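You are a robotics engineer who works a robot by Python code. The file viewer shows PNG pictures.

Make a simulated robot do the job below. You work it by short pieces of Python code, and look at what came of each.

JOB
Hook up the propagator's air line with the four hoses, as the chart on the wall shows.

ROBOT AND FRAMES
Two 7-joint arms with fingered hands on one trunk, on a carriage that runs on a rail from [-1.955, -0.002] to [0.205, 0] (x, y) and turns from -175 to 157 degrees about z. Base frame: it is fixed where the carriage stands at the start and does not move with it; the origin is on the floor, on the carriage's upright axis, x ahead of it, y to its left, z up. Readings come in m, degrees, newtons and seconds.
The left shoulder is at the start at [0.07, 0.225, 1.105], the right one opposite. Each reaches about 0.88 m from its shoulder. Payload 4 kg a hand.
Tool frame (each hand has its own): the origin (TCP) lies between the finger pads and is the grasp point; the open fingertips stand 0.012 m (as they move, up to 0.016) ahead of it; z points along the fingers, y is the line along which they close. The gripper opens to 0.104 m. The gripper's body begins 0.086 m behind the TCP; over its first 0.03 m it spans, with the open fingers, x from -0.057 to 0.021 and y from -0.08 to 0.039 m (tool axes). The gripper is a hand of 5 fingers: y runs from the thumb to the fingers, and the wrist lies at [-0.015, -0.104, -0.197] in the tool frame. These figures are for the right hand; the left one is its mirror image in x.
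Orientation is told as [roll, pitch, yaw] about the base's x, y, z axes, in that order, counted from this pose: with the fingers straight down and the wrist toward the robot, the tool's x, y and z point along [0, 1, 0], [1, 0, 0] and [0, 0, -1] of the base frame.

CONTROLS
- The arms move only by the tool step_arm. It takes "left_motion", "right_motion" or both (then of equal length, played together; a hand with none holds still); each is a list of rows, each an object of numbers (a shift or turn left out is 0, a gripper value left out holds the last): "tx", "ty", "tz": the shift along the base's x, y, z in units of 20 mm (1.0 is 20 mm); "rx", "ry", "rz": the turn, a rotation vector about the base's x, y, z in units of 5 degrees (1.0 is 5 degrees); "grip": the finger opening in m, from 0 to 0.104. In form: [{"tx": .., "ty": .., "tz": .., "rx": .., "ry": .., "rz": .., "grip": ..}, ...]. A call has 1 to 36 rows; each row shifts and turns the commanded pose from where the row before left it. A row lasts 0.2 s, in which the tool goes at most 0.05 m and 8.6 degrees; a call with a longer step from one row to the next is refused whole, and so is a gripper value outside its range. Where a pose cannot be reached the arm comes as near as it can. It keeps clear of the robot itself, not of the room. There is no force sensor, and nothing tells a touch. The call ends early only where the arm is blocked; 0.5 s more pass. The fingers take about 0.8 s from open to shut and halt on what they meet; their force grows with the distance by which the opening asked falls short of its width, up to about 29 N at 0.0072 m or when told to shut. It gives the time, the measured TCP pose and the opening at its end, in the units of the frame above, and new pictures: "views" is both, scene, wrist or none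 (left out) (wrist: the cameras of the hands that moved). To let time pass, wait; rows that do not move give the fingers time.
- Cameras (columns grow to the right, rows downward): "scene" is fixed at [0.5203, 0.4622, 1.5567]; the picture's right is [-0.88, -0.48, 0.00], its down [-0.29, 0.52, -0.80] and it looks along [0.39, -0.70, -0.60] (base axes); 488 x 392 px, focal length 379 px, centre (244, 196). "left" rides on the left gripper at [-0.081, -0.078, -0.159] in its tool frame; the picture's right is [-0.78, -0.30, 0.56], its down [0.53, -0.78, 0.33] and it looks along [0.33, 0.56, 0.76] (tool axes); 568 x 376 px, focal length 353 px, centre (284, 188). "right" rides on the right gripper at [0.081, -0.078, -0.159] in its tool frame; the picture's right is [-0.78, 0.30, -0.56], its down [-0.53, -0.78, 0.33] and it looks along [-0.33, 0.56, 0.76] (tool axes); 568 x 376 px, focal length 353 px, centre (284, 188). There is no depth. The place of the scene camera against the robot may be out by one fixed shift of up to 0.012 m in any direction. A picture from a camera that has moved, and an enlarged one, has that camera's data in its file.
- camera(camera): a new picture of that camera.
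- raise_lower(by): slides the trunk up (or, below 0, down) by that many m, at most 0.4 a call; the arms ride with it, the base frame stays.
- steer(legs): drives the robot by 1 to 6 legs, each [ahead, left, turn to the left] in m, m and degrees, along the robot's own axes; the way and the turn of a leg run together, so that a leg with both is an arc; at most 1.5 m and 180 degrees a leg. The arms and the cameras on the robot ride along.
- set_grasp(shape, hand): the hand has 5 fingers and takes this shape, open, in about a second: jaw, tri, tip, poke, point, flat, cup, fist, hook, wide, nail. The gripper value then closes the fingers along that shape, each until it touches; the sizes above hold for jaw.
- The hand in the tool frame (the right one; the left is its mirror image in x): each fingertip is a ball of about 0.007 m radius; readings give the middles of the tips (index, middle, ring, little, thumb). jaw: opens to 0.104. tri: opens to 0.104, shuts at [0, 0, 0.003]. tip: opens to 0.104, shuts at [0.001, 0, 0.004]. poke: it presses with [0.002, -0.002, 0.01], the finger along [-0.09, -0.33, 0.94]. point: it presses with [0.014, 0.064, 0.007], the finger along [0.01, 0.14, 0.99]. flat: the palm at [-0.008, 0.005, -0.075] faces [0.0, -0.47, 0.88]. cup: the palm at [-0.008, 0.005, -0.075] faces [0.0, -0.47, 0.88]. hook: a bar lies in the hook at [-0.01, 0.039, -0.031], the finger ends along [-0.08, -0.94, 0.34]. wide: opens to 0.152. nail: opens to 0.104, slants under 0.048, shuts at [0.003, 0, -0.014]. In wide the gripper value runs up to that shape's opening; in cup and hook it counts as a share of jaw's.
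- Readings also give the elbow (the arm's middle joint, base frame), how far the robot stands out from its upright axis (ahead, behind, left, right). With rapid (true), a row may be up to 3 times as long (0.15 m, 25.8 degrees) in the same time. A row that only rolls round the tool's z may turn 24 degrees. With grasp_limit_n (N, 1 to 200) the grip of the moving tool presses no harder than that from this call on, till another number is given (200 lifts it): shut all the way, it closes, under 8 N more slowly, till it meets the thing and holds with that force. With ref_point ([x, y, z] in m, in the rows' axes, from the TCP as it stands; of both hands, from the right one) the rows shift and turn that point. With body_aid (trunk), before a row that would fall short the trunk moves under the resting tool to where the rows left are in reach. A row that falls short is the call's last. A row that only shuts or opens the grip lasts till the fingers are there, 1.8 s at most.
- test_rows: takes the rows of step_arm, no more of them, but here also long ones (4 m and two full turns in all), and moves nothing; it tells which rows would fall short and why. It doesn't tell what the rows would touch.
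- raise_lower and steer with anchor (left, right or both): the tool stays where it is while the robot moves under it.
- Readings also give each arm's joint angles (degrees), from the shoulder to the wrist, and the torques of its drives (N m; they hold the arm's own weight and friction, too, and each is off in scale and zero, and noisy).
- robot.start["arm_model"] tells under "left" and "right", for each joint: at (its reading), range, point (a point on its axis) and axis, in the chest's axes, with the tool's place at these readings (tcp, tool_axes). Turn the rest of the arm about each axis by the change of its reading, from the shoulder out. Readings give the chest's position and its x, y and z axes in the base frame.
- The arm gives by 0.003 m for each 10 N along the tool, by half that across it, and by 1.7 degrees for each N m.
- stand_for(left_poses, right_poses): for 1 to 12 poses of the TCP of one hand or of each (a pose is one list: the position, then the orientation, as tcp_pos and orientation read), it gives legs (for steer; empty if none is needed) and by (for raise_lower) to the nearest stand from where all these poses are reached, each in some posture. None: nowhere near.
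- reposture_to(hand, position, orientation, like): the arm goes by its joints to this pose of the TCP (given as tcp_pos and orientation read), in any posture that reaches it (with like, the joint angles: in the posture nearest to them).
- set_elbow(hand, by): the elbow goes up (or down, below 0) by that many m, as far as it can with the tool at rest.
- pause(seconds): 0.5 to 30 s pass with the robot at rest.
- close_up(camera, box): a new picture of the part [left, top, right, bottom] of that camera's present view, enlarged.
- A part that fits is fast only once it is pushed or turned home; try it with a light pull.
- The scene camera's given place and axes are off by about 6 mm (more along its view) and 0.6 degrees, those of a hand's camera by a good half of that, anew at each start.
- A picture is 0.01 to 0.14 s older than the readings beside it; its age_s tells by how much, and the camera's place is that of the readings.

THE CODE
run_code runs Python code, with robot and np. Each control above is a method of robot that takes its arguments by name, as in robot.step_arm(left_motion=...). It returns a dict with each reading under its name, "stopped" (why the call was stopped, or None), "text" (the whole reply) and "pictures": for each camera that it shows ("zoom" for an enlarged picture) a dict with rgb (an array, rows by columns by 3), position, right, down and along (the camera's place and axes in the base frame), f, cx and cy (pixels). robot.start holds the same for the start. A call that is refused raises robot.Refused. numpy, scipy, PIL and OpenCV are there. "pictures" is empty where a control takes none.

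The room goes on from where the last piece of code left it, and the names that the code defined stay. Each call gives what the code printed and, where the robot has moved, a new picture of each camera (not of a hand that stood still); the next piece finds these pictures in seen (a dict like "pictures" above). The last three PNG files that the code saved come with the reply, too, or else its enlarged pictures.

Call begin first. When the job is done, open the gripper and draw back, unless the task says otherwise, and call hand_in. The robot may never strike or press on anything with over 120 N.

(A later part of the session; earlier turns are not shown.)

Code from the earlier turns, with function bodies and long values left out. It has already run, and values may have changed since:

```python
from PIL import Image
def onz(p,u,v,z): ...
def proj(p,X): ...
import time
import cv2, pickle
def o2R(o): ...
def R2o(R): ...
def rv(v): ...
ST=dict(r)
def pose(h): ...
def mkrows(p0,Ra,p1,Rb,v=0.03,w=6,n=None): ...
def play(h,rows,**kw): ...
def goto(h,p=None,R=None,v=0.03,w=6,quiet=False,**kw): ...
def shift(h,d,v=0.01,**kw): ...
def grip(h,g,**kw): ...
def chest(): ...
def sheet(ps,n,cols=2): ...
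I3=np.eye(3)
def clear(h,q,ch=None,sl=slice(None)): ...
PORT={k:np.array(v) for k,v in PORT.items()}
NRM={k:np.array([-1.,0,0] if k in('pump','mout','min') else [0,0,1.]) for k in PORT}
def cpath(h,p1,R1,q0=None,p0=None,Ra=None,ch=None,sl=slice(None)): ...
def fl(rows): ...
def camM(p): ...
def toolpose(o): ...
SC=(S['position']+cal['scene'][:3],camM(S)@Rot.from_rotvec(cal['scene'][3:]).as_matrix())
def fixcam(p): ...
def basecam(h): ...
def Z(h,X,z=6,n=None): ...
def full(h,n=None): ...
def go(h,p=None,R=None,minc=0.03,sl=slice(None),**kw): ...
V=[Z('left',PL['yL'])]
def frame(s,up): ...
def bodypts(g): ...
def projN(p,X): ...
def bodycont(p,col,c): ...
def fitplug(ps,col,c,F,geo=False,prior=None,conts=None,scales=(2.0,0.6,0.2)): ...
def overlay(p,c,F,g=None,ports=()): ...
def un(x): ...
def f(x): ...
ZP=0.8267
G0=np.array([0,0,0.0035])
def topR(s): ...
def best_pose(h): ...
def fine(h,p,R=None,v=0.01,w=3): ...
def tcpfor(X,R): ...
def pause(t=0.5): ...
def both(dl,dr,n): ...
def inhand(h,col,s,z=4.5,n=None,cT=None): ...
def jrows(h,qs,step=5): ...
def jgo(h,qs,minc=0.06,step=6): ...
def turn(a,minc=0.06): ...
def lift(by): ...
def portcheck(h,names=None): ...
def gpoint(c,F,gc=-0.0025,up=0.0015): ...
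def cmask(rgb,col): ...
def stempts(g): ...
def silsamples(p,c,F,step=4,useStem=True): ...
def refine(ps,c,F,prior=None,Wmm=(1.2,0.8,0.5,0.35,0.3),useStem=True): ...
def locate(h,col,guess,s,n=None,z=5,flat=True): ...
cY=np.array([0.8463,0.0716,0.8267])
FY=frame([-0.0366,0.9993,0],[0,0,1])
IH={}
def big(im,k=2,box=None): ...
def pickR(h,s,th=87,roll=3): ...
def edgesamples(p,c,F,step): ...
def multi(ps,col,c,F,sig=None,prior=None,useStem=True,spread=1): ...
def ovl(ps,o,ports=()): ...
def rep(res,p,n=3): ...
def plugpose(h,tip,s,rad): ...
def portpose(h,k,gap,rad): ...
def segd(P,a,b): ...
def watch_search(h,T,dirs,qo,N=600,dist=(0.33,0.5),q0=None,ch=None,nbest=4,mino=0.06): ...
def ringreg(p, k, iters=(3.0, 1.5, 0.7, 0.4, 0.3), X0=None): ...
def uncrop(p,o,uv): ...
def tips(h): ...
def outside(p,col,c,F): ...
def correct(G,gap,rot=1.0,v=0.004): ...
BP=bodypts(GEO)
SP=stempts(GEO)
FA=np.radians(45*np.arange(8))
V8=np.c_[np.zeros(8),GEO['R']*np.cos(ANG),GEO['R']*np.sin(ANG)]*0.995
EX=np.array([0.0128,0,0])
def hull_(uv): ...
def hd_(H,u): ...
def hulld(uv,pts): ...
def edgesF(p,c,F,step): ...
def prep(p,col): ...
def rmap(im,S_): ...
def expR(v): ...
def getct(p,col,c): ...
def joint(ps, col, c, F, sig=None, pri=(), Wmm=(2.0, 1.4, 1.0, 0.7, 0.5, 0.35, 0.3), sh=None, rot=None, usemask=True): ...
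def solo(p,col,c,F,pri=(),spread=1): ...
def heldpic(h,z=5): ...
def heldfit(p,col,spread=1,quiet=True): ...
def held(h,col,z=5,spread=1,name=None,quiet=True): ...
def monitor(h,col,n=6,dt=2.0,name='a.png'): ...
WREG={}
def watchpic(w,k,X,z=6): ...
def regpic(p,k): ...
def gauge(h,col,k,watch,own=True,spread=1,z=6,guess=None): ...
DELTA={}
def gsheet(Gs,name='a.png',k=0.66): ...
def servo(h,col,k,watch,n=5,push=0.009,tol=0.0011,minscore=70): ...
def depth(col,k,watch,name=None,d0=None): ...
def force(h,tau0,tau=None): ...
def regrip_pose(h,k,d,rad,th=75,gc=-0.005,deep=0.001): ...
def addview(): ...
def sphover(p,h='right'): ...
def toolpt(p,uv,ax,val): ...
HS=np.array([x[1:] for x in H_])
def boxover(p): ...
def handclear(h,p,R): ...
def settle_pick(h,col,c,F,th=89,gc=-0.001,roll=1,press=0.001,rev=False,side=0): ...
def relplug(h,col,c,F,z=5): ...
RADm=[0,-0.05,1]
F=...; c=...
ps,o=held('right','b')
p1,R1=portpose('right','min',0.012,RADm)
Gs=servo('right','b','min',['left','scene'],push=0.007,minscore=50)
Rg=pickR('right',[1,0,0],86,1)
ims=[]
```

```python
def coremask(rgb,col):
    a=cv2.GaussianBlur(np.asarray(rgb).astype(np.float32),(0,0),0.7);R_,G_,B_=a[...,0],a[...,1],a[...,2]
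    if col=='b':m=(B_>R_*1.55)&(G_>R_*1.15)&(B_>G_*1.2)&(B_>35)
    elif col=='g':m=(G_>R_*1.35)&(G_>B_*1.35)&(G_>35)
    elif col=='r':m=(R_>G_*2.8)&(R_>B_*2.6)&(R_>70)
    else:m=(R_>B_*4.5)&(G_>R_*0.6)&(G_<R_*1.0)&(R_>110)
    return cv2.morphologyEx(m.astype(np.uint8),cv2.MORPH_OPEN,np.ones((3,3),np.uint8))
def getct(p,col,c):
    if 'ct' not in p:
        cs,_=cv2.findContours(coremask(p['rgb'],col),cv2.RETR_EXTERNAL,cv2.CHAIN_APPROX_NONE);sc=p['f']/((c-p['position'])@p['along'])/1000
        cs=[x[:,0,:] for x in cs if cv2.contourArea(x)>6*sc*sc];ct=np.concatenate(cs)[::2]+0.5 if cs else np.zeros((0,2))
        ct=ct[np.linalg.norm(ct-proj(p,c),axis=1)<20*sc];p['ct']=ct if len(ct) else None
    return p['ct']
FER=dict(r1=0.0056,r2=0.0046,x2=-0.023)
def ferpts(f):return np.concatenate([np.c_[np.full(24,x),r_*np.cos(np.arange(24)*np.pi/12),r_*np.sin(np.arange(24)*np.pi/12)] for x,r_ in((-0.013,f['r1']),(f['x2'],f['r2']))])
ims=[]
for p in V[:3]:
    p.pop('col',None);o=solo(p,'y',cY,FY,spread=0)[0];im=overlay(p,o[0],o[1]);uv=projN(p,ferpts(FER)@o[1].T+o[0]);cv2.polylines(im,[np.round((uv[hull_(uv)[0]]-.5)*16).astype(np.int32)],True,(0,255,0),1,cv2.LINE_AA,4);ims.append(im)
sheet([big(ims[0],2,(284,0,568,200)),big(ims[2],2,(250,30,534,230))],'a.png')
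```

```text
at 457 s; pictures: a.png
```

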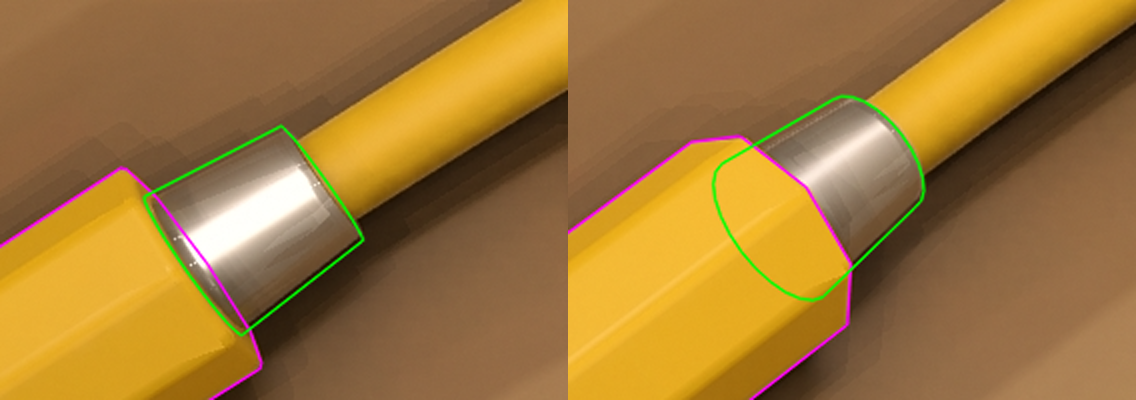

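```python
FP=ferpts(dict(r1=0.0055,r2=0.00445,x2=-0.023))
def occspheres(h):
    tp,R=pose(h);t=np.array(ST[h+'_fingertips']);hs=HS.copy()
    if h=='left':hs[:,0]*=-1
    th=t[4];dy=th[1]+0.0135;pts=[np.r_[t[0],.0065],np.r_[t[1],.0065],np.r_[th,.0075],np.r_[th+[0,-.006,-.008],.009],np.r_[th+[0,-.012,-.017],.0105],np.r_[th+[0,-.016,-.027],.010]]
    S_=np.r_[np.array(pts),hs[2:]*[1,1,1,.85]];S_[:,:3]=tp+S_[:,:3]@R.T;return S_
def edgesF(p,c,F,step):
    cam=F.T@(p['position']-c);nc=np.linalg.norm(cam);H,W=p['rgb'].shape[:2];front=cam[0]>.013;back=cam[0]<-.013
    buv=projN(p,BP@F.T+c);Hb=hull_(buv);Hs=hull_(projN(p,SP@F.T+c));Hf=hull_(projN(p,FP@F.T+c))
    A=[BP[Hb[0]],SP[Hs[0]],FP[Hf[0]]];B=[BP[np.roll(Hb[0],-1)],SP[np.roll(Hs[0],-1)],FP[np.roll(Hf[0],-1)]];K=[np.zeros(len(Hb[0])),np.full(len(Hs[0]),2),np.full(len(Hf[0]),3)]
    vis=(cam[1]*np.cos(FA)+cam[2]*np.sin(FA)-0.0075)/nc>0.12;m=vis&np.roll(vis,-1);A.append(V8[m]-EX*.9);B.append(V8[m]+EX*.9);K.append(np.ones(m.sum()))
    for sg in(1,-1):
        if (sg*cam[0]-0.013)/nc>0.15:A.append(np.roll(V8,1,0)[vis]+sg*EX);B.append(V8[vis]+sg*EX);K.append(np.ones(vis.sum()))
    A=np.concatenate(A);B=np.concatenate(B);K=np.concatenate(K);ua=projN(p,A@F.T+c);ub=projN(p,B@F.T+c);d=ub-ua;L=np.hypot(d[:,0],d[:,1])
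    n=np.where(L>0.5,np.maximum(1,np.round(L/step)),0).astype(int);i=np.repeat(np.arange(len(n)),n);t=(np.arange(n.sum())-np.repeat(np.cumsum(n)-n,n)+.5)/n[i]
    X=A[i]+t[:,None]*(B-A)[i];u=ua[i]+t[:,None]*d[i];N=np.c_[d[i,1],-d[i,0]]/L[i,None];k=K[i];w0=np.minimum(1,(L[i]/n[i])/step)
    ok=(u[:,0]>6)&(u[:,1]>6)&(u[:,0]<W-6)&(u[:,1]<H-6);ob=hd_(Hb,u)>2
    okS=(X[:,0]>0.0135) if front else ob
    okF=((X[:,0]<-0.0135) if back else ob)&((X[:,0]>-0.0228)|(cam[0]/nc>-0.25))
    okB=((hd_(Hs,u)>2)|((not front)&(X[:,0]<0.012)))&((hd_(Hf,u)>2)|((not back)&(X[:,0]>-0.012)))
    ok&=np.where(k==2,okS,np.where(k==3,okF,okB));XW=X@F.T+c
    if p.get('face') is not None:ok&=(XW-p['face'][0])@p['face'][1]>0.0005
    if p.get('occ') is not None:
        S_=p['occ'];dv=XW-p['position'];Ld=np.linalg.norm(dv,axis=1);dv/=Ld[:,None];rel=S_[:,:3]-p['position'];tt=dv@rel.T;d2=(rel**2).sum(1)[None]-tt**2
        ok&=~((d2<S_[:,3]**2)&(tt<Ld[:,None]-0.001)).any(1)
    return X[ok],N[ok],np.where(k==3,2,k)[ok],u[ok],w0[ok]
def heldpic(h,z=5):
    tp,R=pose(h);cT,FT=IH[h];p=Z(h,tp+R@(cT+FT[:,0]*0.004),z);p['t']=ST['clock'];p['tips']=tips(h);p['occ']=occspheres(h);return p
def handpri(p):
    tp,R=p['TP'],p['TR'];t=np.array(p['tips'][1])/1000;ym=(0.5*(t[0,1]+t[1,1])+t[2,1])/2+0.0008
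    return [(R[:,2],tp+R@[0,0,0.006],0.25),(R[:,1],tp+R@[0,ym,0],0.25)]
def heldfit(p,col,spread=1,quiet=True):
    h=p['cam'];cT,FT=IH[h];tp,R=p['TP'],p['TR'];res=solo(p,col,tp+R@cT,R@FT,handpri(p),spread);rep(res,p,1 if quiet else 3);o=res[0];IH[h]=(R.T@(o[0]-tp),R.T@o[1]);return o
def fitall(ps,col,starts,sig,pri=()):
    res=[]
    for c,F in starts:
        sh=np.zeros((len(ps),2))
        for j,p in enumerate(ps):
            best=None
            for a,b in((0,0),(2,0),(-2,0),(0,2),(0,-2)):
                o=joint([p],col,c+(a*p['right']+b*p['down'])/1000,F,[0],[(p['along'],c,3)],(2.5,1.6,1,.6,.4),rot=(F,60))
                if best is None or o[3][0]>best[3][0]:best=o
            sh[j]=[(best[0]-c)@p['right'],(best[0]-c)@p['down']]
        res.append(joint(ps,col,c,F,sig,pri,(1.2,0.8,0.6,.5,.35,.3),sh=sh))
    for rnd in range(2):
        res.sort(key=lambda o:-sum(o[3]));b=res[0]
        for a in((12,0,0),(-12,0,0),(0,4,0),(0,-4,0),(0,0,4),(0,0,-4)):res.append(joint(ps,col,b[0],b[1]@rv(a),sig,pri,(1.4,1,.7,.5,.35,.3),sh=b[2]))
        if max(sum(o[3]) for o in res)<sum(b[3])+4:break
    res.sort(key=lambda o:-sum(o[3]));return res[0]
def gfit(ps,h,col,k,spread=1):
    t0=time.time();ph=ps[-1];cT0,FT0=IH[h];o=heldfit(ph,col,spread);dl=DELTA.get(h,np.zeros(3))
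    starts=[(o[0]+dl,o[1]),(ph['TP']+ph['TR']@cT0+dl,ph['TR']@FT0)];sig=[0.15 if p['ok'] else 1.2 for p in ps[:-1]]+[1.2]
    o=fitall(ps,col,starts,sig);c,F=o[0],o[1]
    s=o[2][-1];dl=s[0]*ph['right']+s[1]*ph['down'];IH[h]=(ph['TR'].T@(c+dl-ph['TP']),ph['TR'].T@F);DELTA[h]=-dl*0.5
    tip=c+F[:,0]*0.026;e=tip-PORT[k];gap=e@NRM[k];lat=e-gap*NRM[k];ang=np.degrees(np.cross(F[:,0],-NRM[k]))
    print('t',ph['t'],'gap',round(gap*1000,1),'lat',np.round(lat*1000,2),'turn',np.round(ang,1),'shifts',np.round(o[2].ravel()*1000,1),o[3],'reg',[p['reg'][1:3] for p in ps if 'reg' in p],'in hand',np.round(IH[h][0]*1000,1),np.round(IH[h][1][:,0],2),round(time.time()-t0,1))
    return dict(gap=gap,lat=lat,ang=ang,tip=tip,c=c,F=F,ps=ps,o=o,k=k,h=h)
def gauge(h,col,k,watch,spread=1,z=6):
    ph=heldpic(h);tp,R=pose(h);mid=0.5*(tp+R@IH[h][0]+PORT[k]);ps=[watchpic(w,k,mid,z if w!=h else 4.2) for w in watch]
    ps=[regpic(p,k) for p in ps]+[ph]
    for p in ps:p['occ']=ph['occ'];p['face']=(PORT[k],NRM[k])
    return gfit(ps,h,col,k,spread)
IH['right']=(np.array([0.0007,0.001,0.0047]),frame([.984,.142,.107],[0,0,-1]));DELTA={};G2=[]
for G in Gs:
    ph=G['ps'][-1];keep=dict(ST);ST['right_tcp_pos']=ph['TP'];ST['right_orientation']=R2o(ph['TR']);ST['right_fingertips']=(np.array(ph['tips'][1])[[0,1,1,1,2]]/1000).tolist();oc=occspheres('right');ST.update(keep)
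    for p in G['ps']:p.pop('ct',None);p['occ']=oc
    G2.append(gfit(G['ps'],'right','b','min'))
gsheet(G2,k=0.8)
```

```text
Traceback (most recent call last):
  File "code97", line 52, in gfit
    t0=time.time();ph=ps[-1];cT0,FT0=IH[h];o=heldfit(ph,col,spread);dl=DELTA.get(h,np.zeros(3))
                                             ~~~~~~~^^^^^^^^^^^^^^^
  File "code97", line 34, in heldfit
    h=p['cam'];cT,FT=IH[h];tp,R=p['TP'],p['TR'];res=solo(p,col,tp+R@cT,R@FT,handpri(p),spread);rep(res,p,1 if quiet else 3);o=res[0];IH[h]=(R.T@(o[0]-tp),R.T@o[1]);return o
                                                    ~~~~^^^^^^^^^^^^^^^^^^^^^^^^^^^^^^^^^^^^^^
  File "code65", line 78, in solo
    res=[joint([p],col,c,F@rv(a),None,pri,WL) for a in st]+[joint([p],col,c,F,None,pri,WS)]
         ~~~~~^^^^^^^^^^^^^^^^^^^^^^^^^^^^^^^
  File "code65", line 62, in joint
    J=np.concatenate(Js);r0=np.concatenate(Rs);wt=np.concatenate(Ws);P_=np.zeros((6+2*n,6+2*n));b=np.zeros(6+2*n)
ValueError: need at least one array to concatenate
at 457 s; pictures: none, as the robot has not moved
```

```python
_edgesF=edgesF
def edgesF(p,c,F,step):
    if p.get('occ') is not None and not p.get('occ_ok') is p['occ']:
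        S_=p['occ'];rel=S_[:,:3]-p['position'];p['occ']=S_[(np.linalg.norm(rel,axis=1)>S_[:,3]+0.03)&(rel@p['along']>0)];p['occ_ok']=p['occ']
    return _edgesF(p,c,F,step)
IH['right']=(np.array([0.0007,0.001,0.0047]),frame([.984,.142,.107],[0,0,-1]));DELTA={};G2=[]
for G in Gs:
    ph=G['ps'][-1];keep=dict(ST);ST['right_tcp_pos']=ph['TP'];ST['right_orientation']=R2o(ph['TR']);ST['right_fingertips']=(np.array(ph['tips'][1])[[0,1,1,1,2]]/1000).tolist();oc=occspheres('right');ST.update(keep)
    for p in G['ps']:p.pop('ct',None);p['occ']=oc
    G2.append(gfit(G['ps'],'right','b','min'))
gsheet(G2,k=0.8)
```

```text
c [0.2 1.6 5.7] s [0.983 0.145 0.109] tip [25.8  5.3  8.6] [ 0. -0.] [140.5]
t 451.5 gap 11.8 lat [0.   0.19 1.79] turn [ 0.   0.7 -0.2] shifts [ 0.   0.   0.   0.  -0.2  0.1] [87.4, 14.8, 126.2] reg [(1.0, 0.8), (0.95, 0.91)] in hand [0.5 1.4 5.3] [0.99 0.14 0.09] 0.7
  c [-0.1  1.4  5.7] s [0.99  0.109 0.091] tip [25.7  4.2  8.1] [ 0. -0.] [132.0]
t 453.0 gap 1.7 lat [0.   0.03 2.07] turn [ 0.   7.4 -5.1] shifts [ 0.  -0.   0.  -0.   0.3  0.6] [98.7, 18.9, 123.7] reg [(0.85, 0.66), (0.8, 0.3)] in hand [0.1 1.2 5.4] [0.99 0.1  0.07] 0.7
at 457 s; pictures: a.png
```

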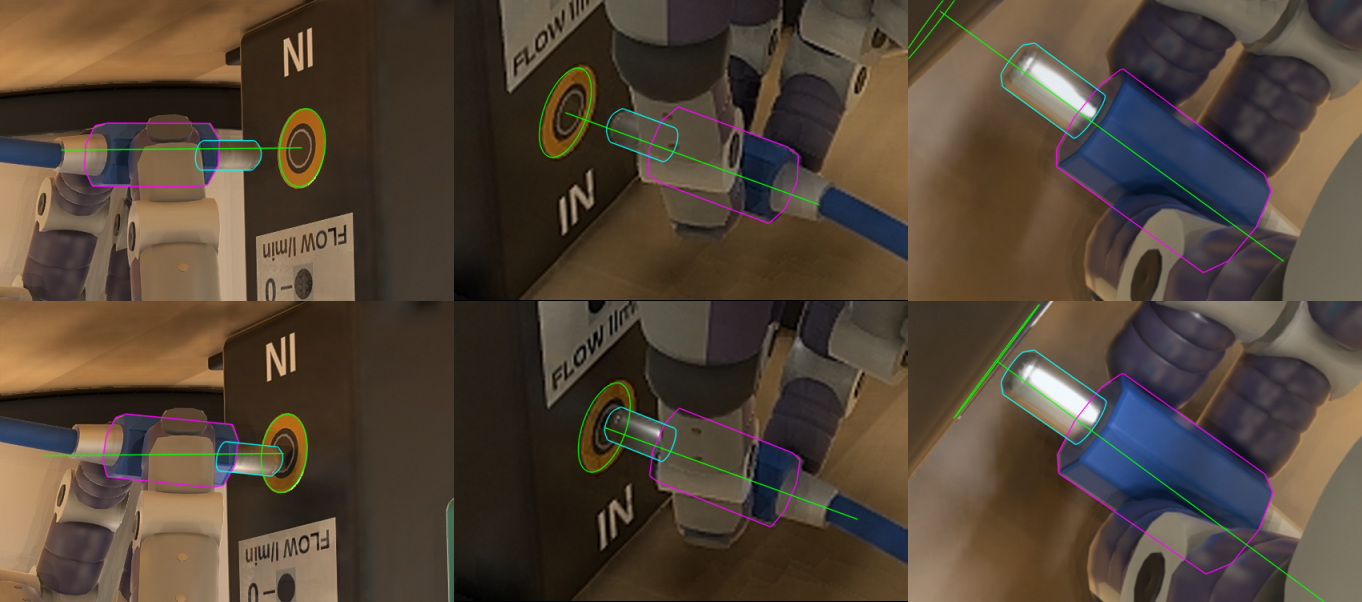

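```python
def servo(h,col,k,watch,n=6,push=0.009,tol=0.0011,minscore=70):
    Gs=[]
    for i in range(n):
        G=gauge(h,col,k,watch);Gs.append(G);L=np.linalg.norm(G['lat']);A=np.linalg.norm(G['ang'])
        if G['o'][3][-1]<minscore or max(G['o'][3][:-1])<25 or L>0.02 or A>25:print('poor fit or far off: stop');break
        if G['gap']<0.0055 and L<tol and A<6:
            correct(G,-push,0.3,v=0.004);print('pushed',tips(h));Gs.append(gauge(h,col,k,watch));break
        correct(G,0.003 if (L<0.004 and A<8) else 0.006,0.8 if A>2.5 else 0,v=0.006)
    return Gs
c=np.array([0.932,-0.249,ZP]);F=frame([1,-0.2,0],[0,0,1]);shift('right',[0,0,0.003])
for up in(0.0012,None):
    o=relplug('right','b',c,F);c,F=o[0],o[1];e=o[6]+o[7]@G0-gpoint(c,F,-0.0012,0);print(c,F[:,0],o[4],np.round(e*1000,1))
    if up is None:break
    d=-e+[0,0,up];d[1]*=0.3;assert np.abs(d).max()<0.006
    play('right',mkrows(np.zeros(3),I3,d,I3,0.005))
assert abs(e@F[:,0])<0.0015
grip('right',0.0,grasp_limit_n=15);shift('right',[0,0,0.014],0.005)
IH['right']=(np.array([0.0005,-0.001,0.0055]),frame([1,0.1,0.07],[0,0,-1]))
ps,o=held('right','b');print(tips('right'));i0=ovl(ps,o)
p1,R1=portpose('right','min',0.011,RADm);print(handclear('right',p1,R1),handclear('right',*portpose('right','min',-0.006,RADm)))
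assert handclear('right',p1,R1)[0][0]>4 and o[3][0]>60
goto('right',p1,R1,v=0.015,w=4)
Gs=servo('right','b','min',['left','scene'],push=0.007);gsheet(Gs);print(handclear('right',*pose('right')))
```

```text
[ 0.9325 -0.2503  0.8274] [ 0.99   -0.1375 -0.0303] [192.6] [1.2 5.7 5.7]
[ 0.933  -0.253   0.8275] [ 0.9898 -0.1408 -0.02  ] [199.9] [0.5 5.3 2. ]
opening 0.0106 [[0.0088, 0.0115, 0.0045], [-0.0094, 0.012, 0.0038], [-0.0249, -0.0069, -0.0568], [-0.0372, -0.0074, -0.0644], [-0.0002, -0.0126, 0.003]]
  c [1.3 0.7 5.2] s [ 1.    -0.015 -0.015] tip [27.3  0.3  4.8] [ 0. -0.] [146.6]
(0.0108, [[8.8, 11.5, 4.5], [-7.9, 11.4, 3.8], [-0.1, -13.6, 1.9]])
[(14, 'meter', 'meta'), (34, 'prop', 'ipip'), (38, 'table', 'idip')] [(-3, 'meter', 'meta'), (28, 'wall', 'cam'), (30, 'prop', 'ipip')]
right at [ 0.9792 -0.2442  0.862 ] [-0.9, 2.8, -90.6] err mm [ 0.6 -0.5  1. ] deg 0.26 q [71.6, 44.0, -79.6, 44.9, -127.6, 95.6, -62.4]
  c [1.2 0.7 5.2] s [ 0.996 -0.044 -0.075] tip [27.1 -0.4  3.3] [ 0. -0.] [64.3]
t 461.3 gap 9.5 lat [ 0.   -2.9  -1.21] turn [ 0.  -3.8  2.3] shifts [ 0.  -0.   0.  -0.   0.7  1.8] [94.7, 19.0, 66.3] reg [(1.0, 0.81), (0.82, 0.66)] in hand [0.9 0.9 5.6] [1.   0.03 0.05] 1.2
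poor fit or far off: stop
[(13, 'meter', 'meta'), (34, 'prop', 'ipip'), (39, 'table', 'idip')]
at 461 s; pictures: scene, right, a.png
```

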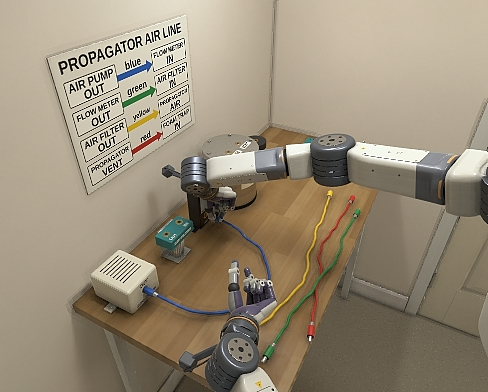

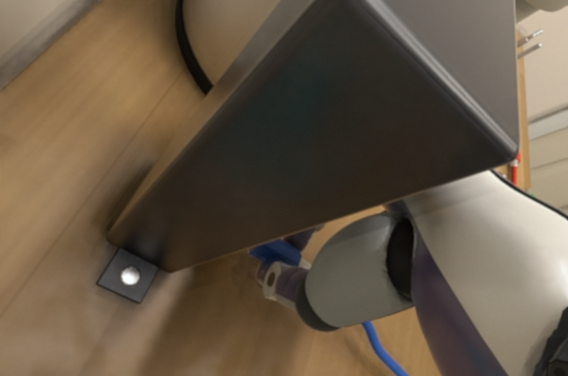

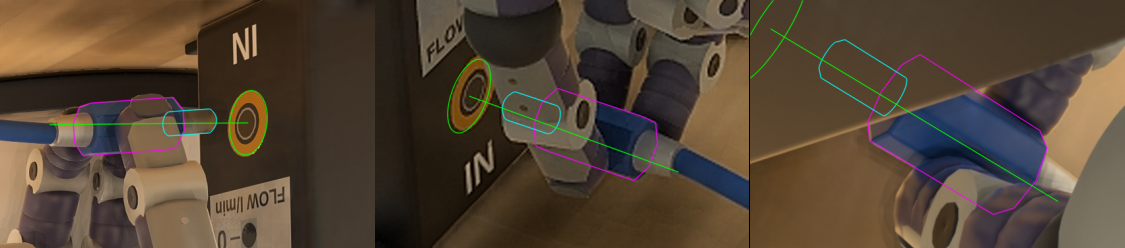

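```python
G=dict(Gs[-1]);G['ang']=G['ang']+[-12,-1,0];correct(G,0.007,1.0,v=0.006);print(handclear('right',*pose('right')))
Gs=servo('right','b','min',['left','scene'],push=0.007,minscore=50);gsheet(Gs);print(handclear('right',*pose('right')))
```

```text
[(16, 'meter', 'ipip'), (35, 'filter', 'tmp'), (40, 'table', 'tip')]
  c [0.9 0.5 6.2] s [0.992 0.085 0.088] tip [26.7  2.7  8.5] [-0. -0.] [108.9]
t 463.6 gap 6.5 lat [ 0.   -1.12 -1.05] turn [0.  0.7 2.7] shifts [ 0.  -0.   0.  -0.1  1.1  2. ] [68.0, 16.1, 96.4] reg [(1.0, 0.76), (0.17, 0.16)] in hand [1.1 0.6 6.4] [1.   0.07 0.06] 1.1
  c [1.1 0.4 6. ] s [0.993 0.086 0.083] tip [26.9  2.6  8.1] [ 0. -0.] [106.8]
t 464.4 gap 4.5 lat [0.   0.29 0.25] turn [0.  0.4 0.7] shifts [ 0.  -0.   0.  -0.   0.4  1.8] [81.5, 17.3, 106.7] reg [(0.93, 0.79), (0.16, 0.19)] in hand [1.5 0.3 5.6] [1.   0.08 0.06] 1.0
pushed (0.0099, [[8.8, 11.5, 4.5], [-8.0, 11.5, 3.0], [0.9, -12.7, 2.9]])
  c [0.9 0.3 5.5] s [0.992 0.088 0.089] tip [26.7  2.6  7.8] [ 0. -0.] [55.7]
t 465.3 gap -4.4 lat [ 0.   -1.09  0.23] turn [ 0.  -0.6  1.4] shifts [ 0.  -0.   0.  -0.   0.   1.3] [52.9, 14.6, 57.6] reg [(0.65, 0.57), (0.0, 0.0)] in hand [0.9 0.3 5.5] [0.99 0.08 0.08] 1.0
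[(2, 'meter', 'ipip'), (34, 'filter', 'tmp'), (39, 'prop', 'ipip')]
at 465 s; pictures: scene, right, a.png
```

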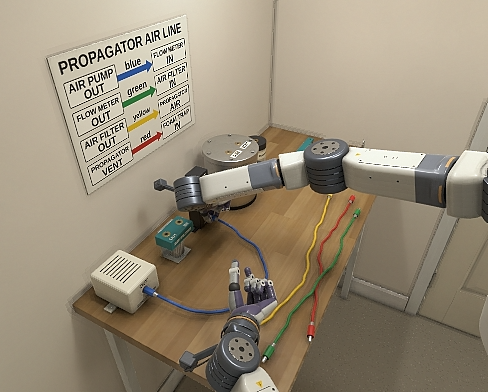

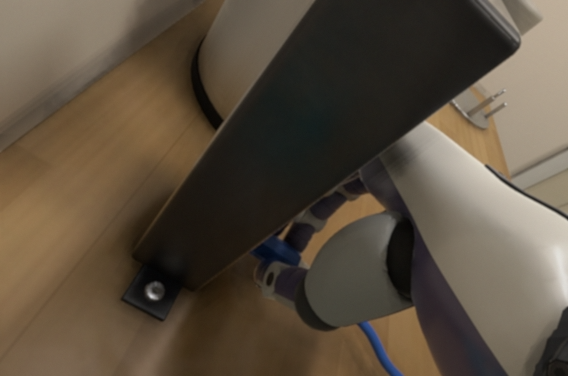

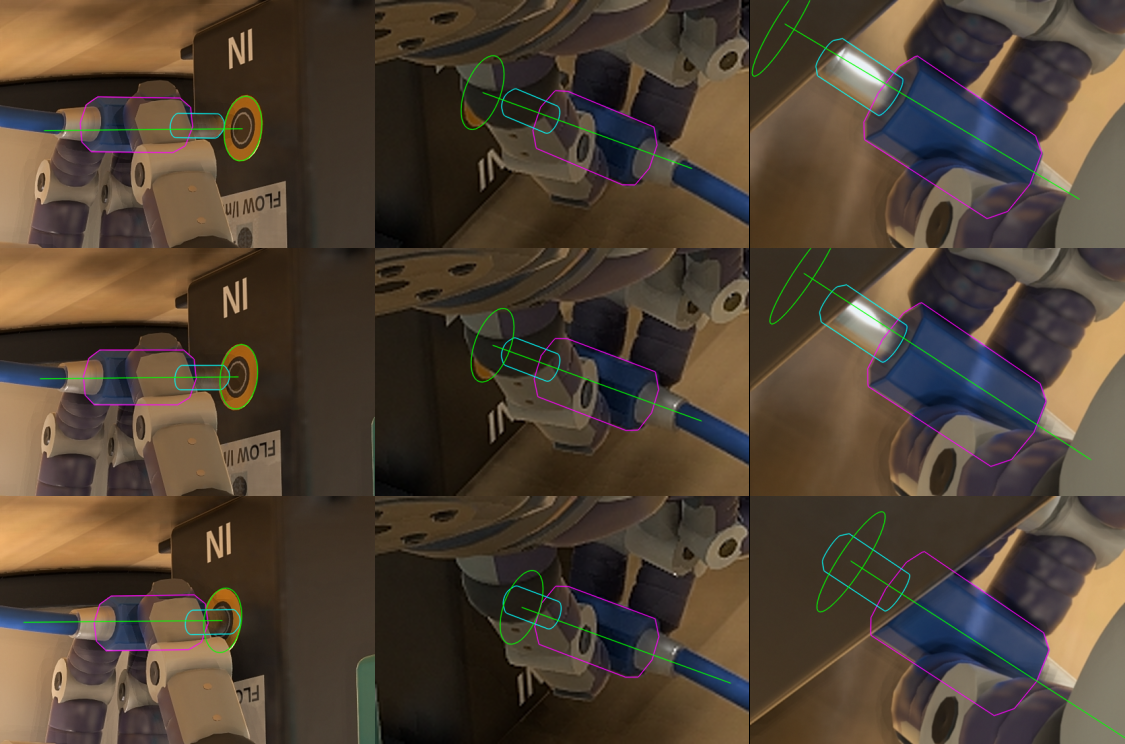

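```python
def depth(col,k,watch,name=None,h=None):
    n=NRM[k];e1=np.array([0,1.,0]);e2=np.cross(n,e1);ps=[regpic(watchpic(w,k,PORT[k]+n*0.013),k) for w in watch];res=[]
    for p in ps:
        p['face']=(PORT[k],n)
        if h:p['occ']=occspheres(h)
    for d in np.arange(0.002,0.0145,0.002):
        for ro in(0,15,30):
            c=PORT[k]+n*(0.026-d);F=frame(-n,e1)@rv([ro,0,0])
            res.append(joint(ps,col,c,F,[0.15 if p['ok'] else 1.2 for p in ps],[(e1,c,3),(e2,c,3)],(1.4,1,.7,.5,.35,.3),rot=(F,12)))
    res.sort(key=lambda o:-sum(o[3]));o=res[0];d=0.026-(o[0]-PORT[k])@n
    print(k,'depth mm',round(d*1000,1),'tilt',np.round(np.degrees(np.cross(o[1][:,0],-n)),1),o[3],[round(float(0.026-(x[0]-PORT[k])@n)*1000,1) for x in res[1:4]],[p['reg'][1:3] for p in ps])
    ims=ovl(ps,o)
    if name:sheet(ims,name)
    return d,ims
def tare(h):
    # torque readings with gravity only are unknown; take the present ones
    return np.array(ST[h+'_joint torques'])
tau0=tare('right');ims=[];pushed=0
for j in range(3):
    shift('right',[0.003,0,0],0.003);pushed+=0.003;d,i=depth('b','min',['left'],h='right');ims+=i;Fo=force('right',tau0);print(pushed,ST['right_tcp_pos'],np.round(Fo,1),tips('right'))
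    if Fo[0]>7:break
pause(1.0);d,i=depth('b','min',['left'],h='right');sheet(ims+i,'a.png')
```

```text
min depth mm 7.1 tilt [0.  0.5 0.2] [50.5] [7.1, 8.8, 7.0] [(0.49, 0.42)]
0.003 [0.9969, -0.2424, 0.8604] [ 1.3  0.5 -0.9] (0.0099, [[8.8, 11.5, 4.5], [-8.0, 11.5, 3.0], [-0.4, -14.0, 2.3]])
min depth mm 10.4 tilt [ 0.  -0.5  0. ] [51.2] [8.3, 9.7, -1.4] [(0.5, 0.41)]
0.006 [0.9975, -0.2437, 0.8613] [ 4.7  0.6 -0.5] (0.0099, [[8.8, 11.5, 4.5], [-8.0, 11.5, 3.0], [-0.4, -14.0, 2.3]])
min depth mm 8.0 tilt [ 0.  -0.1  0.1] [42.9] [11.2, 9.6, 9.6] [(0.48, 0.32)]
0.009000000000000001 [0.9992, -0.2436, 0.8606] [10.   0.  -0.2] (0.0098, [[8.8, 11.5, 4.5], [-8.0, 11.5, 3.0], [-0.2, -12.7, 3.2]])
min depth mm 8.2 tilt [ 0.  0. -0.] [43.3] [11.1, 9.8, 9.8] [(0.49, 0.12)]
at 468 s; pictures: scene, right, a.png
```

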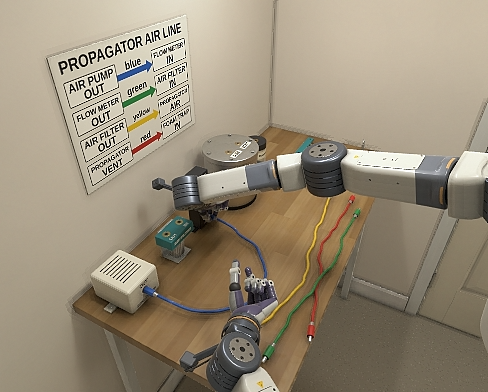

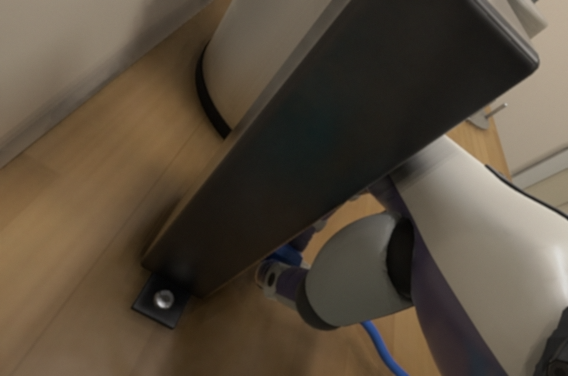

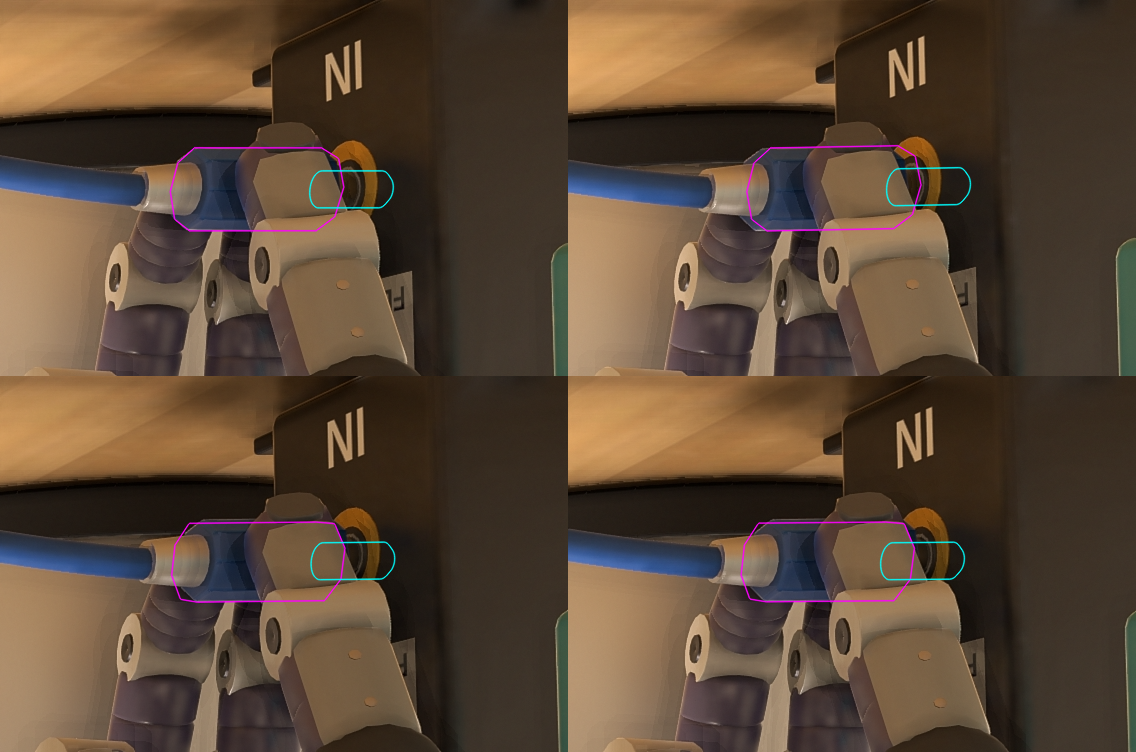

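```python
shift('right',[-0.0055,0,0],0.003);print(np.round(force('right',tau0),1))
grip('right',0.028,grasp_limit_n=200);pause(0.5);shift('right',[-0.006,0,0],0.003)
RADm2=[0,0.12,1];p1,R1=regrip_pose('right','min',0.009,RADm2,73);print(handclear('right',p1,R1),handclear('right',*regrip_pose('right','min',0.013,RADm2,73)))
fine('right',p1,R1,v=0.004,w=3)
d,i=depth('b','min',['left','scene'],h='right');sheet(i+[Z('right',PORT['min']+[-0.015,0,0],4)],'a.png')
```

```text
[-0.1  0.7 -0.9]
opening 0.0297 [[0.0089, 0.0243, 0.0043], [-0.0083, 0.0208, 0.0042], [-0.0249, -0.0073, -0.0566], [-0.0358, -0.0084, -0.0617], [0.0, -0.0224, 0.0031]]
[(6, 'meter', 'idip'), (36, 'table', 'mdip'), (38, 'filter', 'tmp')] [(2, 'meter', 'idip'), (36, 'table', 'mdip'), (37, 'filter', 'tmp')]
right fine err mm [-0.4  0.3 -0.9] deg [-0.1  0.1 -0.2]
min depth mm 10.3 tilt [-0.  -0.1 -0.1] [35.4, 6.7] [10.3, 8.3, 11.6] [(0.33, 0.19), (0.0, 0.0)]
at 473 s; pictures: scene, right, a.png
```

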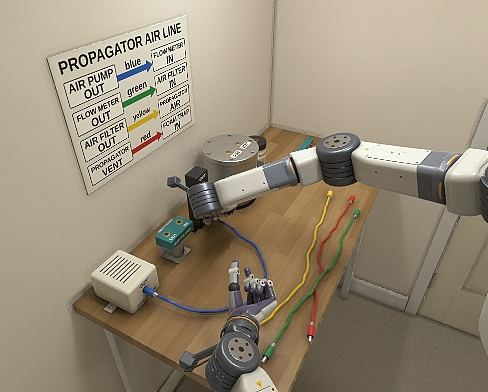

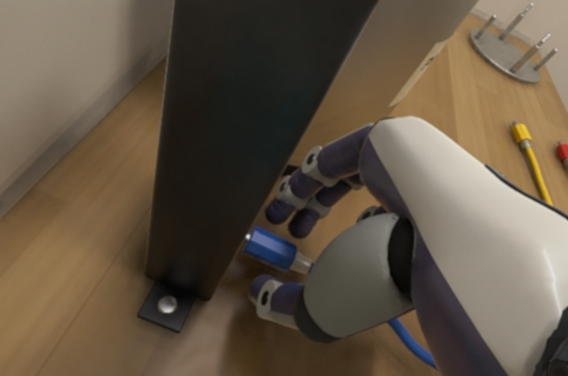

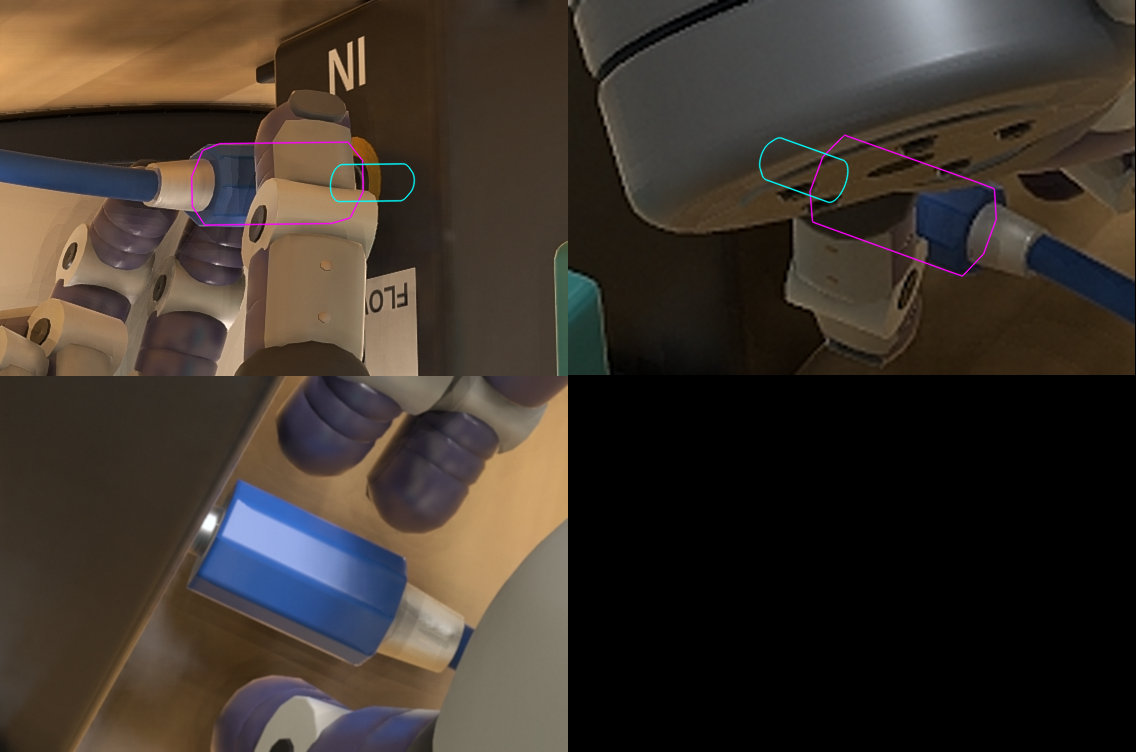

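```python
def seat(h,k,Fmax=16,maxpush=0.018):
    n=NRM[k];pause(0.5);tau0=tare(h);grip(h,0.0,grasp_limit_n=18);x0=-pose(h)[0]@n;pushed=0
    def st(tag):
        Fo=force(h,tau0);print(' ',tag,round(pushed*1000,1),'moved',round((-pose(h)[0]@n-x0)*1000,1),'F along',round(-Fo@n,1),np.round(Fo,1));return -Fo@n
    while pushed<maxpush-1e-6:
        shift(h,-n*0.003,0.003);pushed+=0.003;f=st('push')
        if f>Fmax:break
    pause(0.5);f=st('hold')
    back=min(pushed,f*0.00055);shift(h,n*back,0.004);pushed-=back;f=st('ease')
    for j in range(4):
        shift(h,n*0.002,0.002);pushed-=0.002;f=st('pull')
        if f<-3.5:break
    shift(h,-n*0.003,0.003);pushed+=0.003;st('rest');print(tips(h))
    grip(h,0.028,grasp_limit_n=200);pause(0.5)
seat('right','min')
sheet([Z('right',PORT['min']+[-0.015,0,0],4),Z('left',PORT['min']+[-0.015,0,0],6)],'a.png')
```

```text
opening 0.0081 [[0.0094, 0.0116, 0.0049], [-0.0092, 0.0118, 0.005], [-0.0253, -0.0077, -0.056], [-0.0366, -0.0078, -0.0632], [0.0001, -0.0139, 0.0032]]
  push 3.0 moved 0.7 F along 6.0 [6.  0.1 0.1]
  push 6.0 moved 2.2 F along 11.7 [11.7 -0.1 -0.4]
  push 9.0 moved 5.7 F along 10.5 [10.5  0.6 -1.2]
  push 12.0 moved 7.4 F along 14.0 [14.   0.3 -0.9]
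  push 15.0 moved 8.1 F along 18.8 [18.8 -0.2 -0.6]
  hold 15.0 moved 8.1 F along 18.6 [18.6  0.4 -0.3]
  ease 4.8 moved 6.0 F along -1.4 [-1.4  0.9 -0.2]
  pull 2.8 moved 5.5 F along -5.3 [-5.3  0.4 -0.3]
  rest 5.8 moved 6.1 F along 1.6 [ 1.6  0.7 -0.8]
(0.0078, [[7.9, 11.4, 4.2], [-9.8, 11.1, 3.8], [-2.4, -13.2, 2.9]])
opening 0.0284 [[0.0088, 0.0215, 0.0044], [-0.0096, 0.0214, 0.0044], [-0.0251, -0.0072, -0.0572], [-0.036, -0.0091, -0.0622], [-0.0001, -0.0226, 0.0032]]
at 483 s; pictures: scene, right, a.png
```

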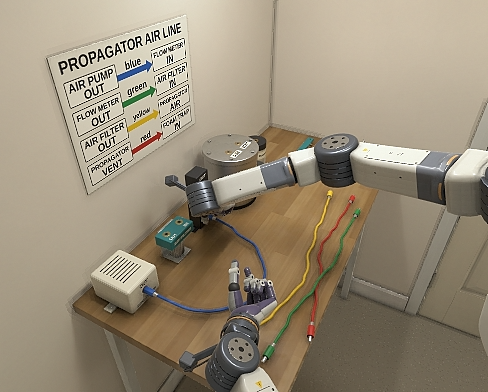

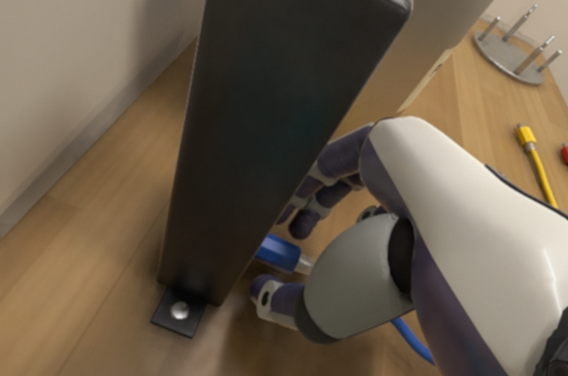

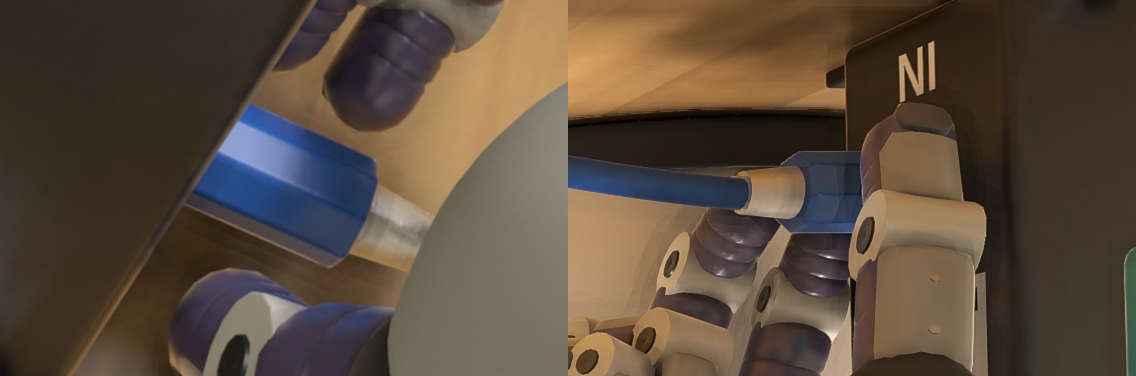

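```python
dx=1.0155-basecam('right')['position'][0];print(dx)
shift('right',[dx,0,0.004],0.004);i0=Z('right',PORT['min']+[-0.012,0,0],6)
shift('right',[-0.01,0.003,0.03],0.008);shift('right',[-0.08,0,0.06],0.02)
d,i=depth('b','min',['left','scene']);sheet([i0]+i,'a.png')
Sc=basecam('scene');print({n:onz(Sc,*uv,ZP) for n,uv in dict(gL=(268,353),gR=(357,212)).items()})
```

```text
-0.01698030207516843
min depth mm 12.5 tilt [0.  0.6 0.5] [112.4, -17.6] [12.2, 12.6, 12.4] [(0.17, 0.06), (0.07, 0.1)]
{'gL': array([0.6742, 0.0444, 0.8267]), 'gR': array([ 0.638 , -0.5104,  0.8267])}
at 487 s; pictures: scene, right, a.png
```

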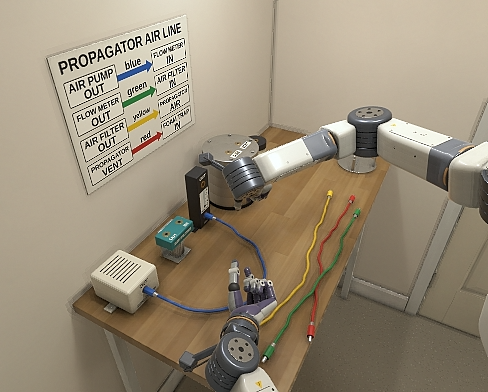

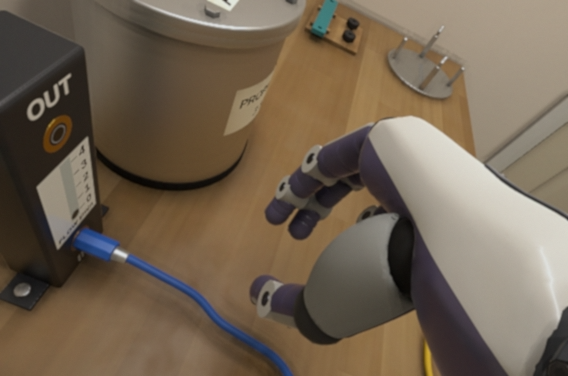

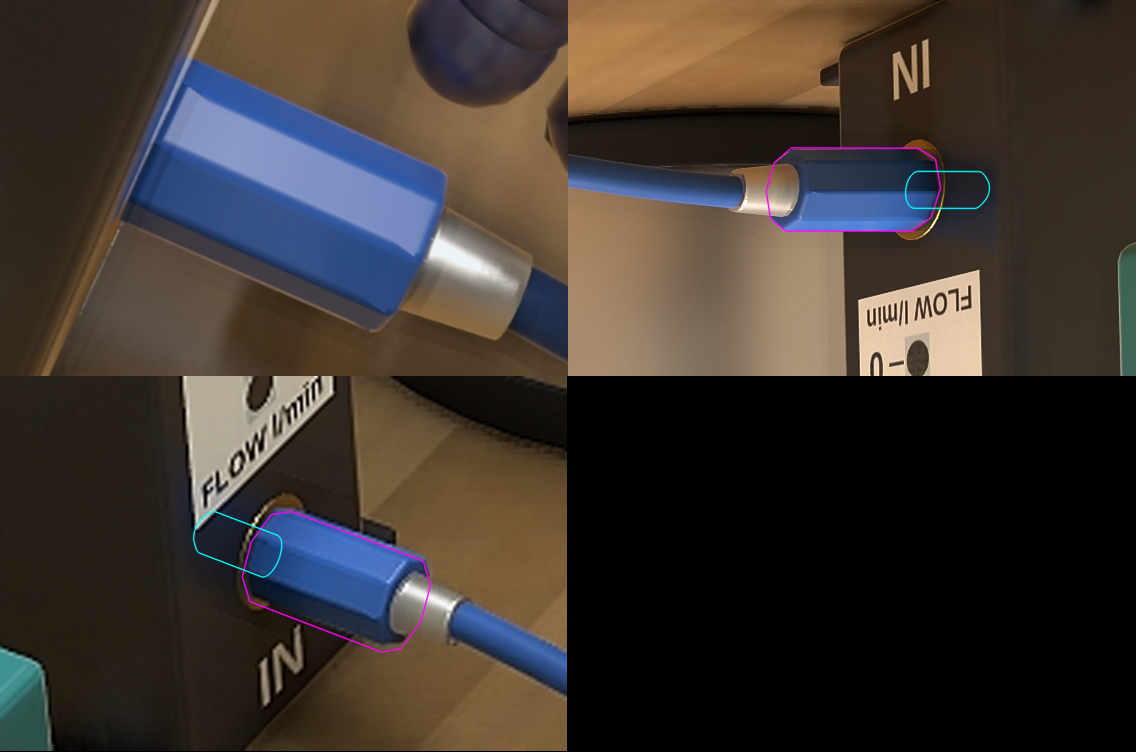

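```python
def regpic(p,k):
    w=p['cam']
    if w=='scene':p['ok']=True;p['reg']=(0,1,1,0);return p
    q=ringreg(p,k);good=q['reg'][2]>0.45 and q['reg'][1]>0.5
    if good:WREG[(w,k)]=(q['position'],camM(q));q['ok']=True;return q
    p['reg']=q['reg'];p['ok']=(w,k) in WREG;return p
for k in PORT:WREG[('scene',k)]=SC
go('left',pose('left')[0]+[-0.02,0.36,0.04])
gR=np.array([0.638,-0.508,ZP])
go('right',[0.8,-0.3,1.0],pickR('right',[0.6,0.8,0],85,0))
R=o2R([0,0,-5]);a=cpath('right',gR+[0,0,0.08],R);print(a,cpath('right',gR+[0,0,0.005],R,a[0],gR+[0,0,0.08],R))
for p_,o_ in(([0.83,-0.52,0.84],[0,0,0]),([0.83,-0.52,0.84],[0,0,-10])):print(cpath('right',p_,o2R(o_),a[0],gR+[0,0,0.08],R))
```

```text
left at [0.7499 0.3404 1.0062] [122.0, 51.7, -116.9] err mm [-1.4  1.6 -1.7] deg 0.1 q [53.8, 25.3, -42.4, 54.7, -55.4, 84.6, -54.0]
right at [ 0.8008 -0.3005  0.9999] [5.1, 0.1, -36.5] err mm [ 0.8 -0.5 -0.1] deg 0.4 q [75.3, 99.4, -78.8, 123.2, -126.9, 80.3, -87.7]
(array([  45.7,  132.1, -102.1,  113.6, -122.4,    0.9, -131.3]), np.float64(0.0), 15, (0.085, 'table', 'idip')) (array([  69. ,  127. , -119.4,  107.7, -131.2,    7.3, -133.6]), np.float64(0.0), 18, (0.01, 'table', 'idip'))
(array([ -23.5,  108.4,  -45.9,   76.8, -127.7,  -13.7, -104.1]), np.float64(0.0), 19, (0.019, 'table', 'mdip'))
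(array([ -21.3,  109. ,  -46.1,   80.4, -105.8,   -5.4, -118.6]), np.float64(0.0), 19, (0.018, 'table', 'mdip'))
at 493 s; pictures: scene, right, left
```

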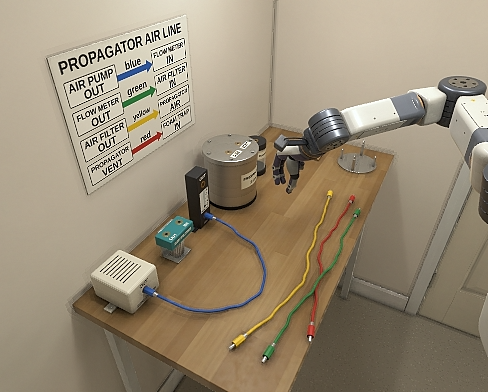

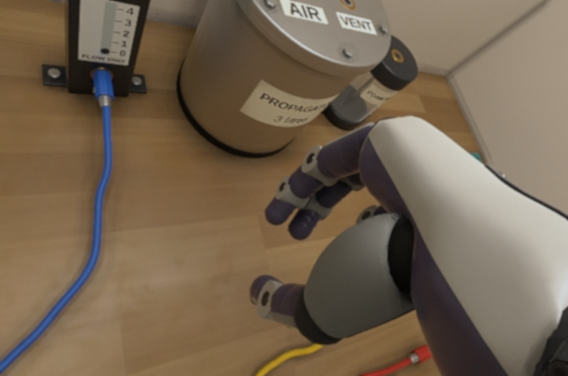

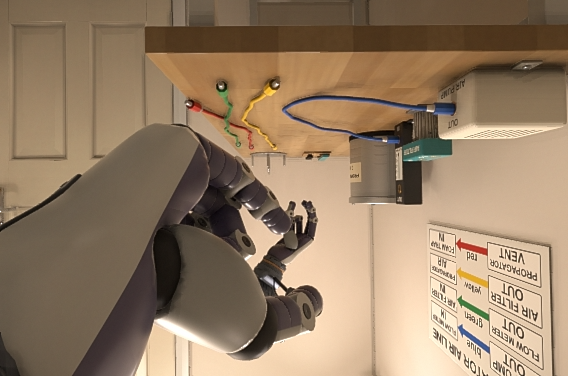

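```python
def liftok(by,minc=0.04):
    cp,cR=chest();c_=[clear(h,ST[h+'_joint angles'],(cp+[0,0,by],cR)) for h in('left','right')];print(c_)
    assert min(x[0] for x in c_)>minc
    return lift(by)
shift('left',[0,0,0.06],0.02);shift('right',[0,0,0.04],0.02);liftok(-0.09)
R=o2R([0,0,-5]);a=cpath('right',gR+[0,0,0.08],R);print(a,cpath('right',gR+[0,0,0.005],R,a[0],gR+[0,0,0.08],R),cpath('right',[0.83,-0.5,0.84],R,a[0],gR+[0,0,0.08],R))
go('right',gR+[0,0,0.07],R)
c,F,i1=locate('right','g',gR,[-0.1,-1,0]);Image.fromarray(i1).save('a.png')
```

```text
[(0.191, 'counter', 'wrist'), (0.119, 'prop', 'ipip')]
[0.1985, -0.0005, 1.1169] [-0.611, 0.329]
(array([  81.4,  143.6,  -92. ,  116.3,  -89.3,   43.6, -170. ]), np.float64(0.0268), 2, (0.086, 'table', 'mdip')) (array([  70.4,  137.8, -104.4,  114.2,  -93.9,   22.3, -170. ]), np.float64(0.0193), 2, (0.01, 'table', 'mdip')) (array([  67.5,  108.6,  -90.4,   88.6,  -91.9,   32.2, -164.2]), np.float64(0.0131), 2, (0.019, 'table', 'mdip'))
right at [ 0.6368 -0.5088  0.8937] [0.2, -0.4, -4.9] err mm [-1.2 -0.8 -3. ] deg 0.46 q [14.6, 141.6, -89.8, 116.4, -109.3, -18.9, -128.6]
right g c [ 0.638  -0.5027  0.8267] s [-0.052  -0.9986 -0.    ] roll -0.5 (0.97, 0.002) rel tcp [  0.9   5.6 -67.7]
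at 500 s; pictures: scene, right, left, a.png
```

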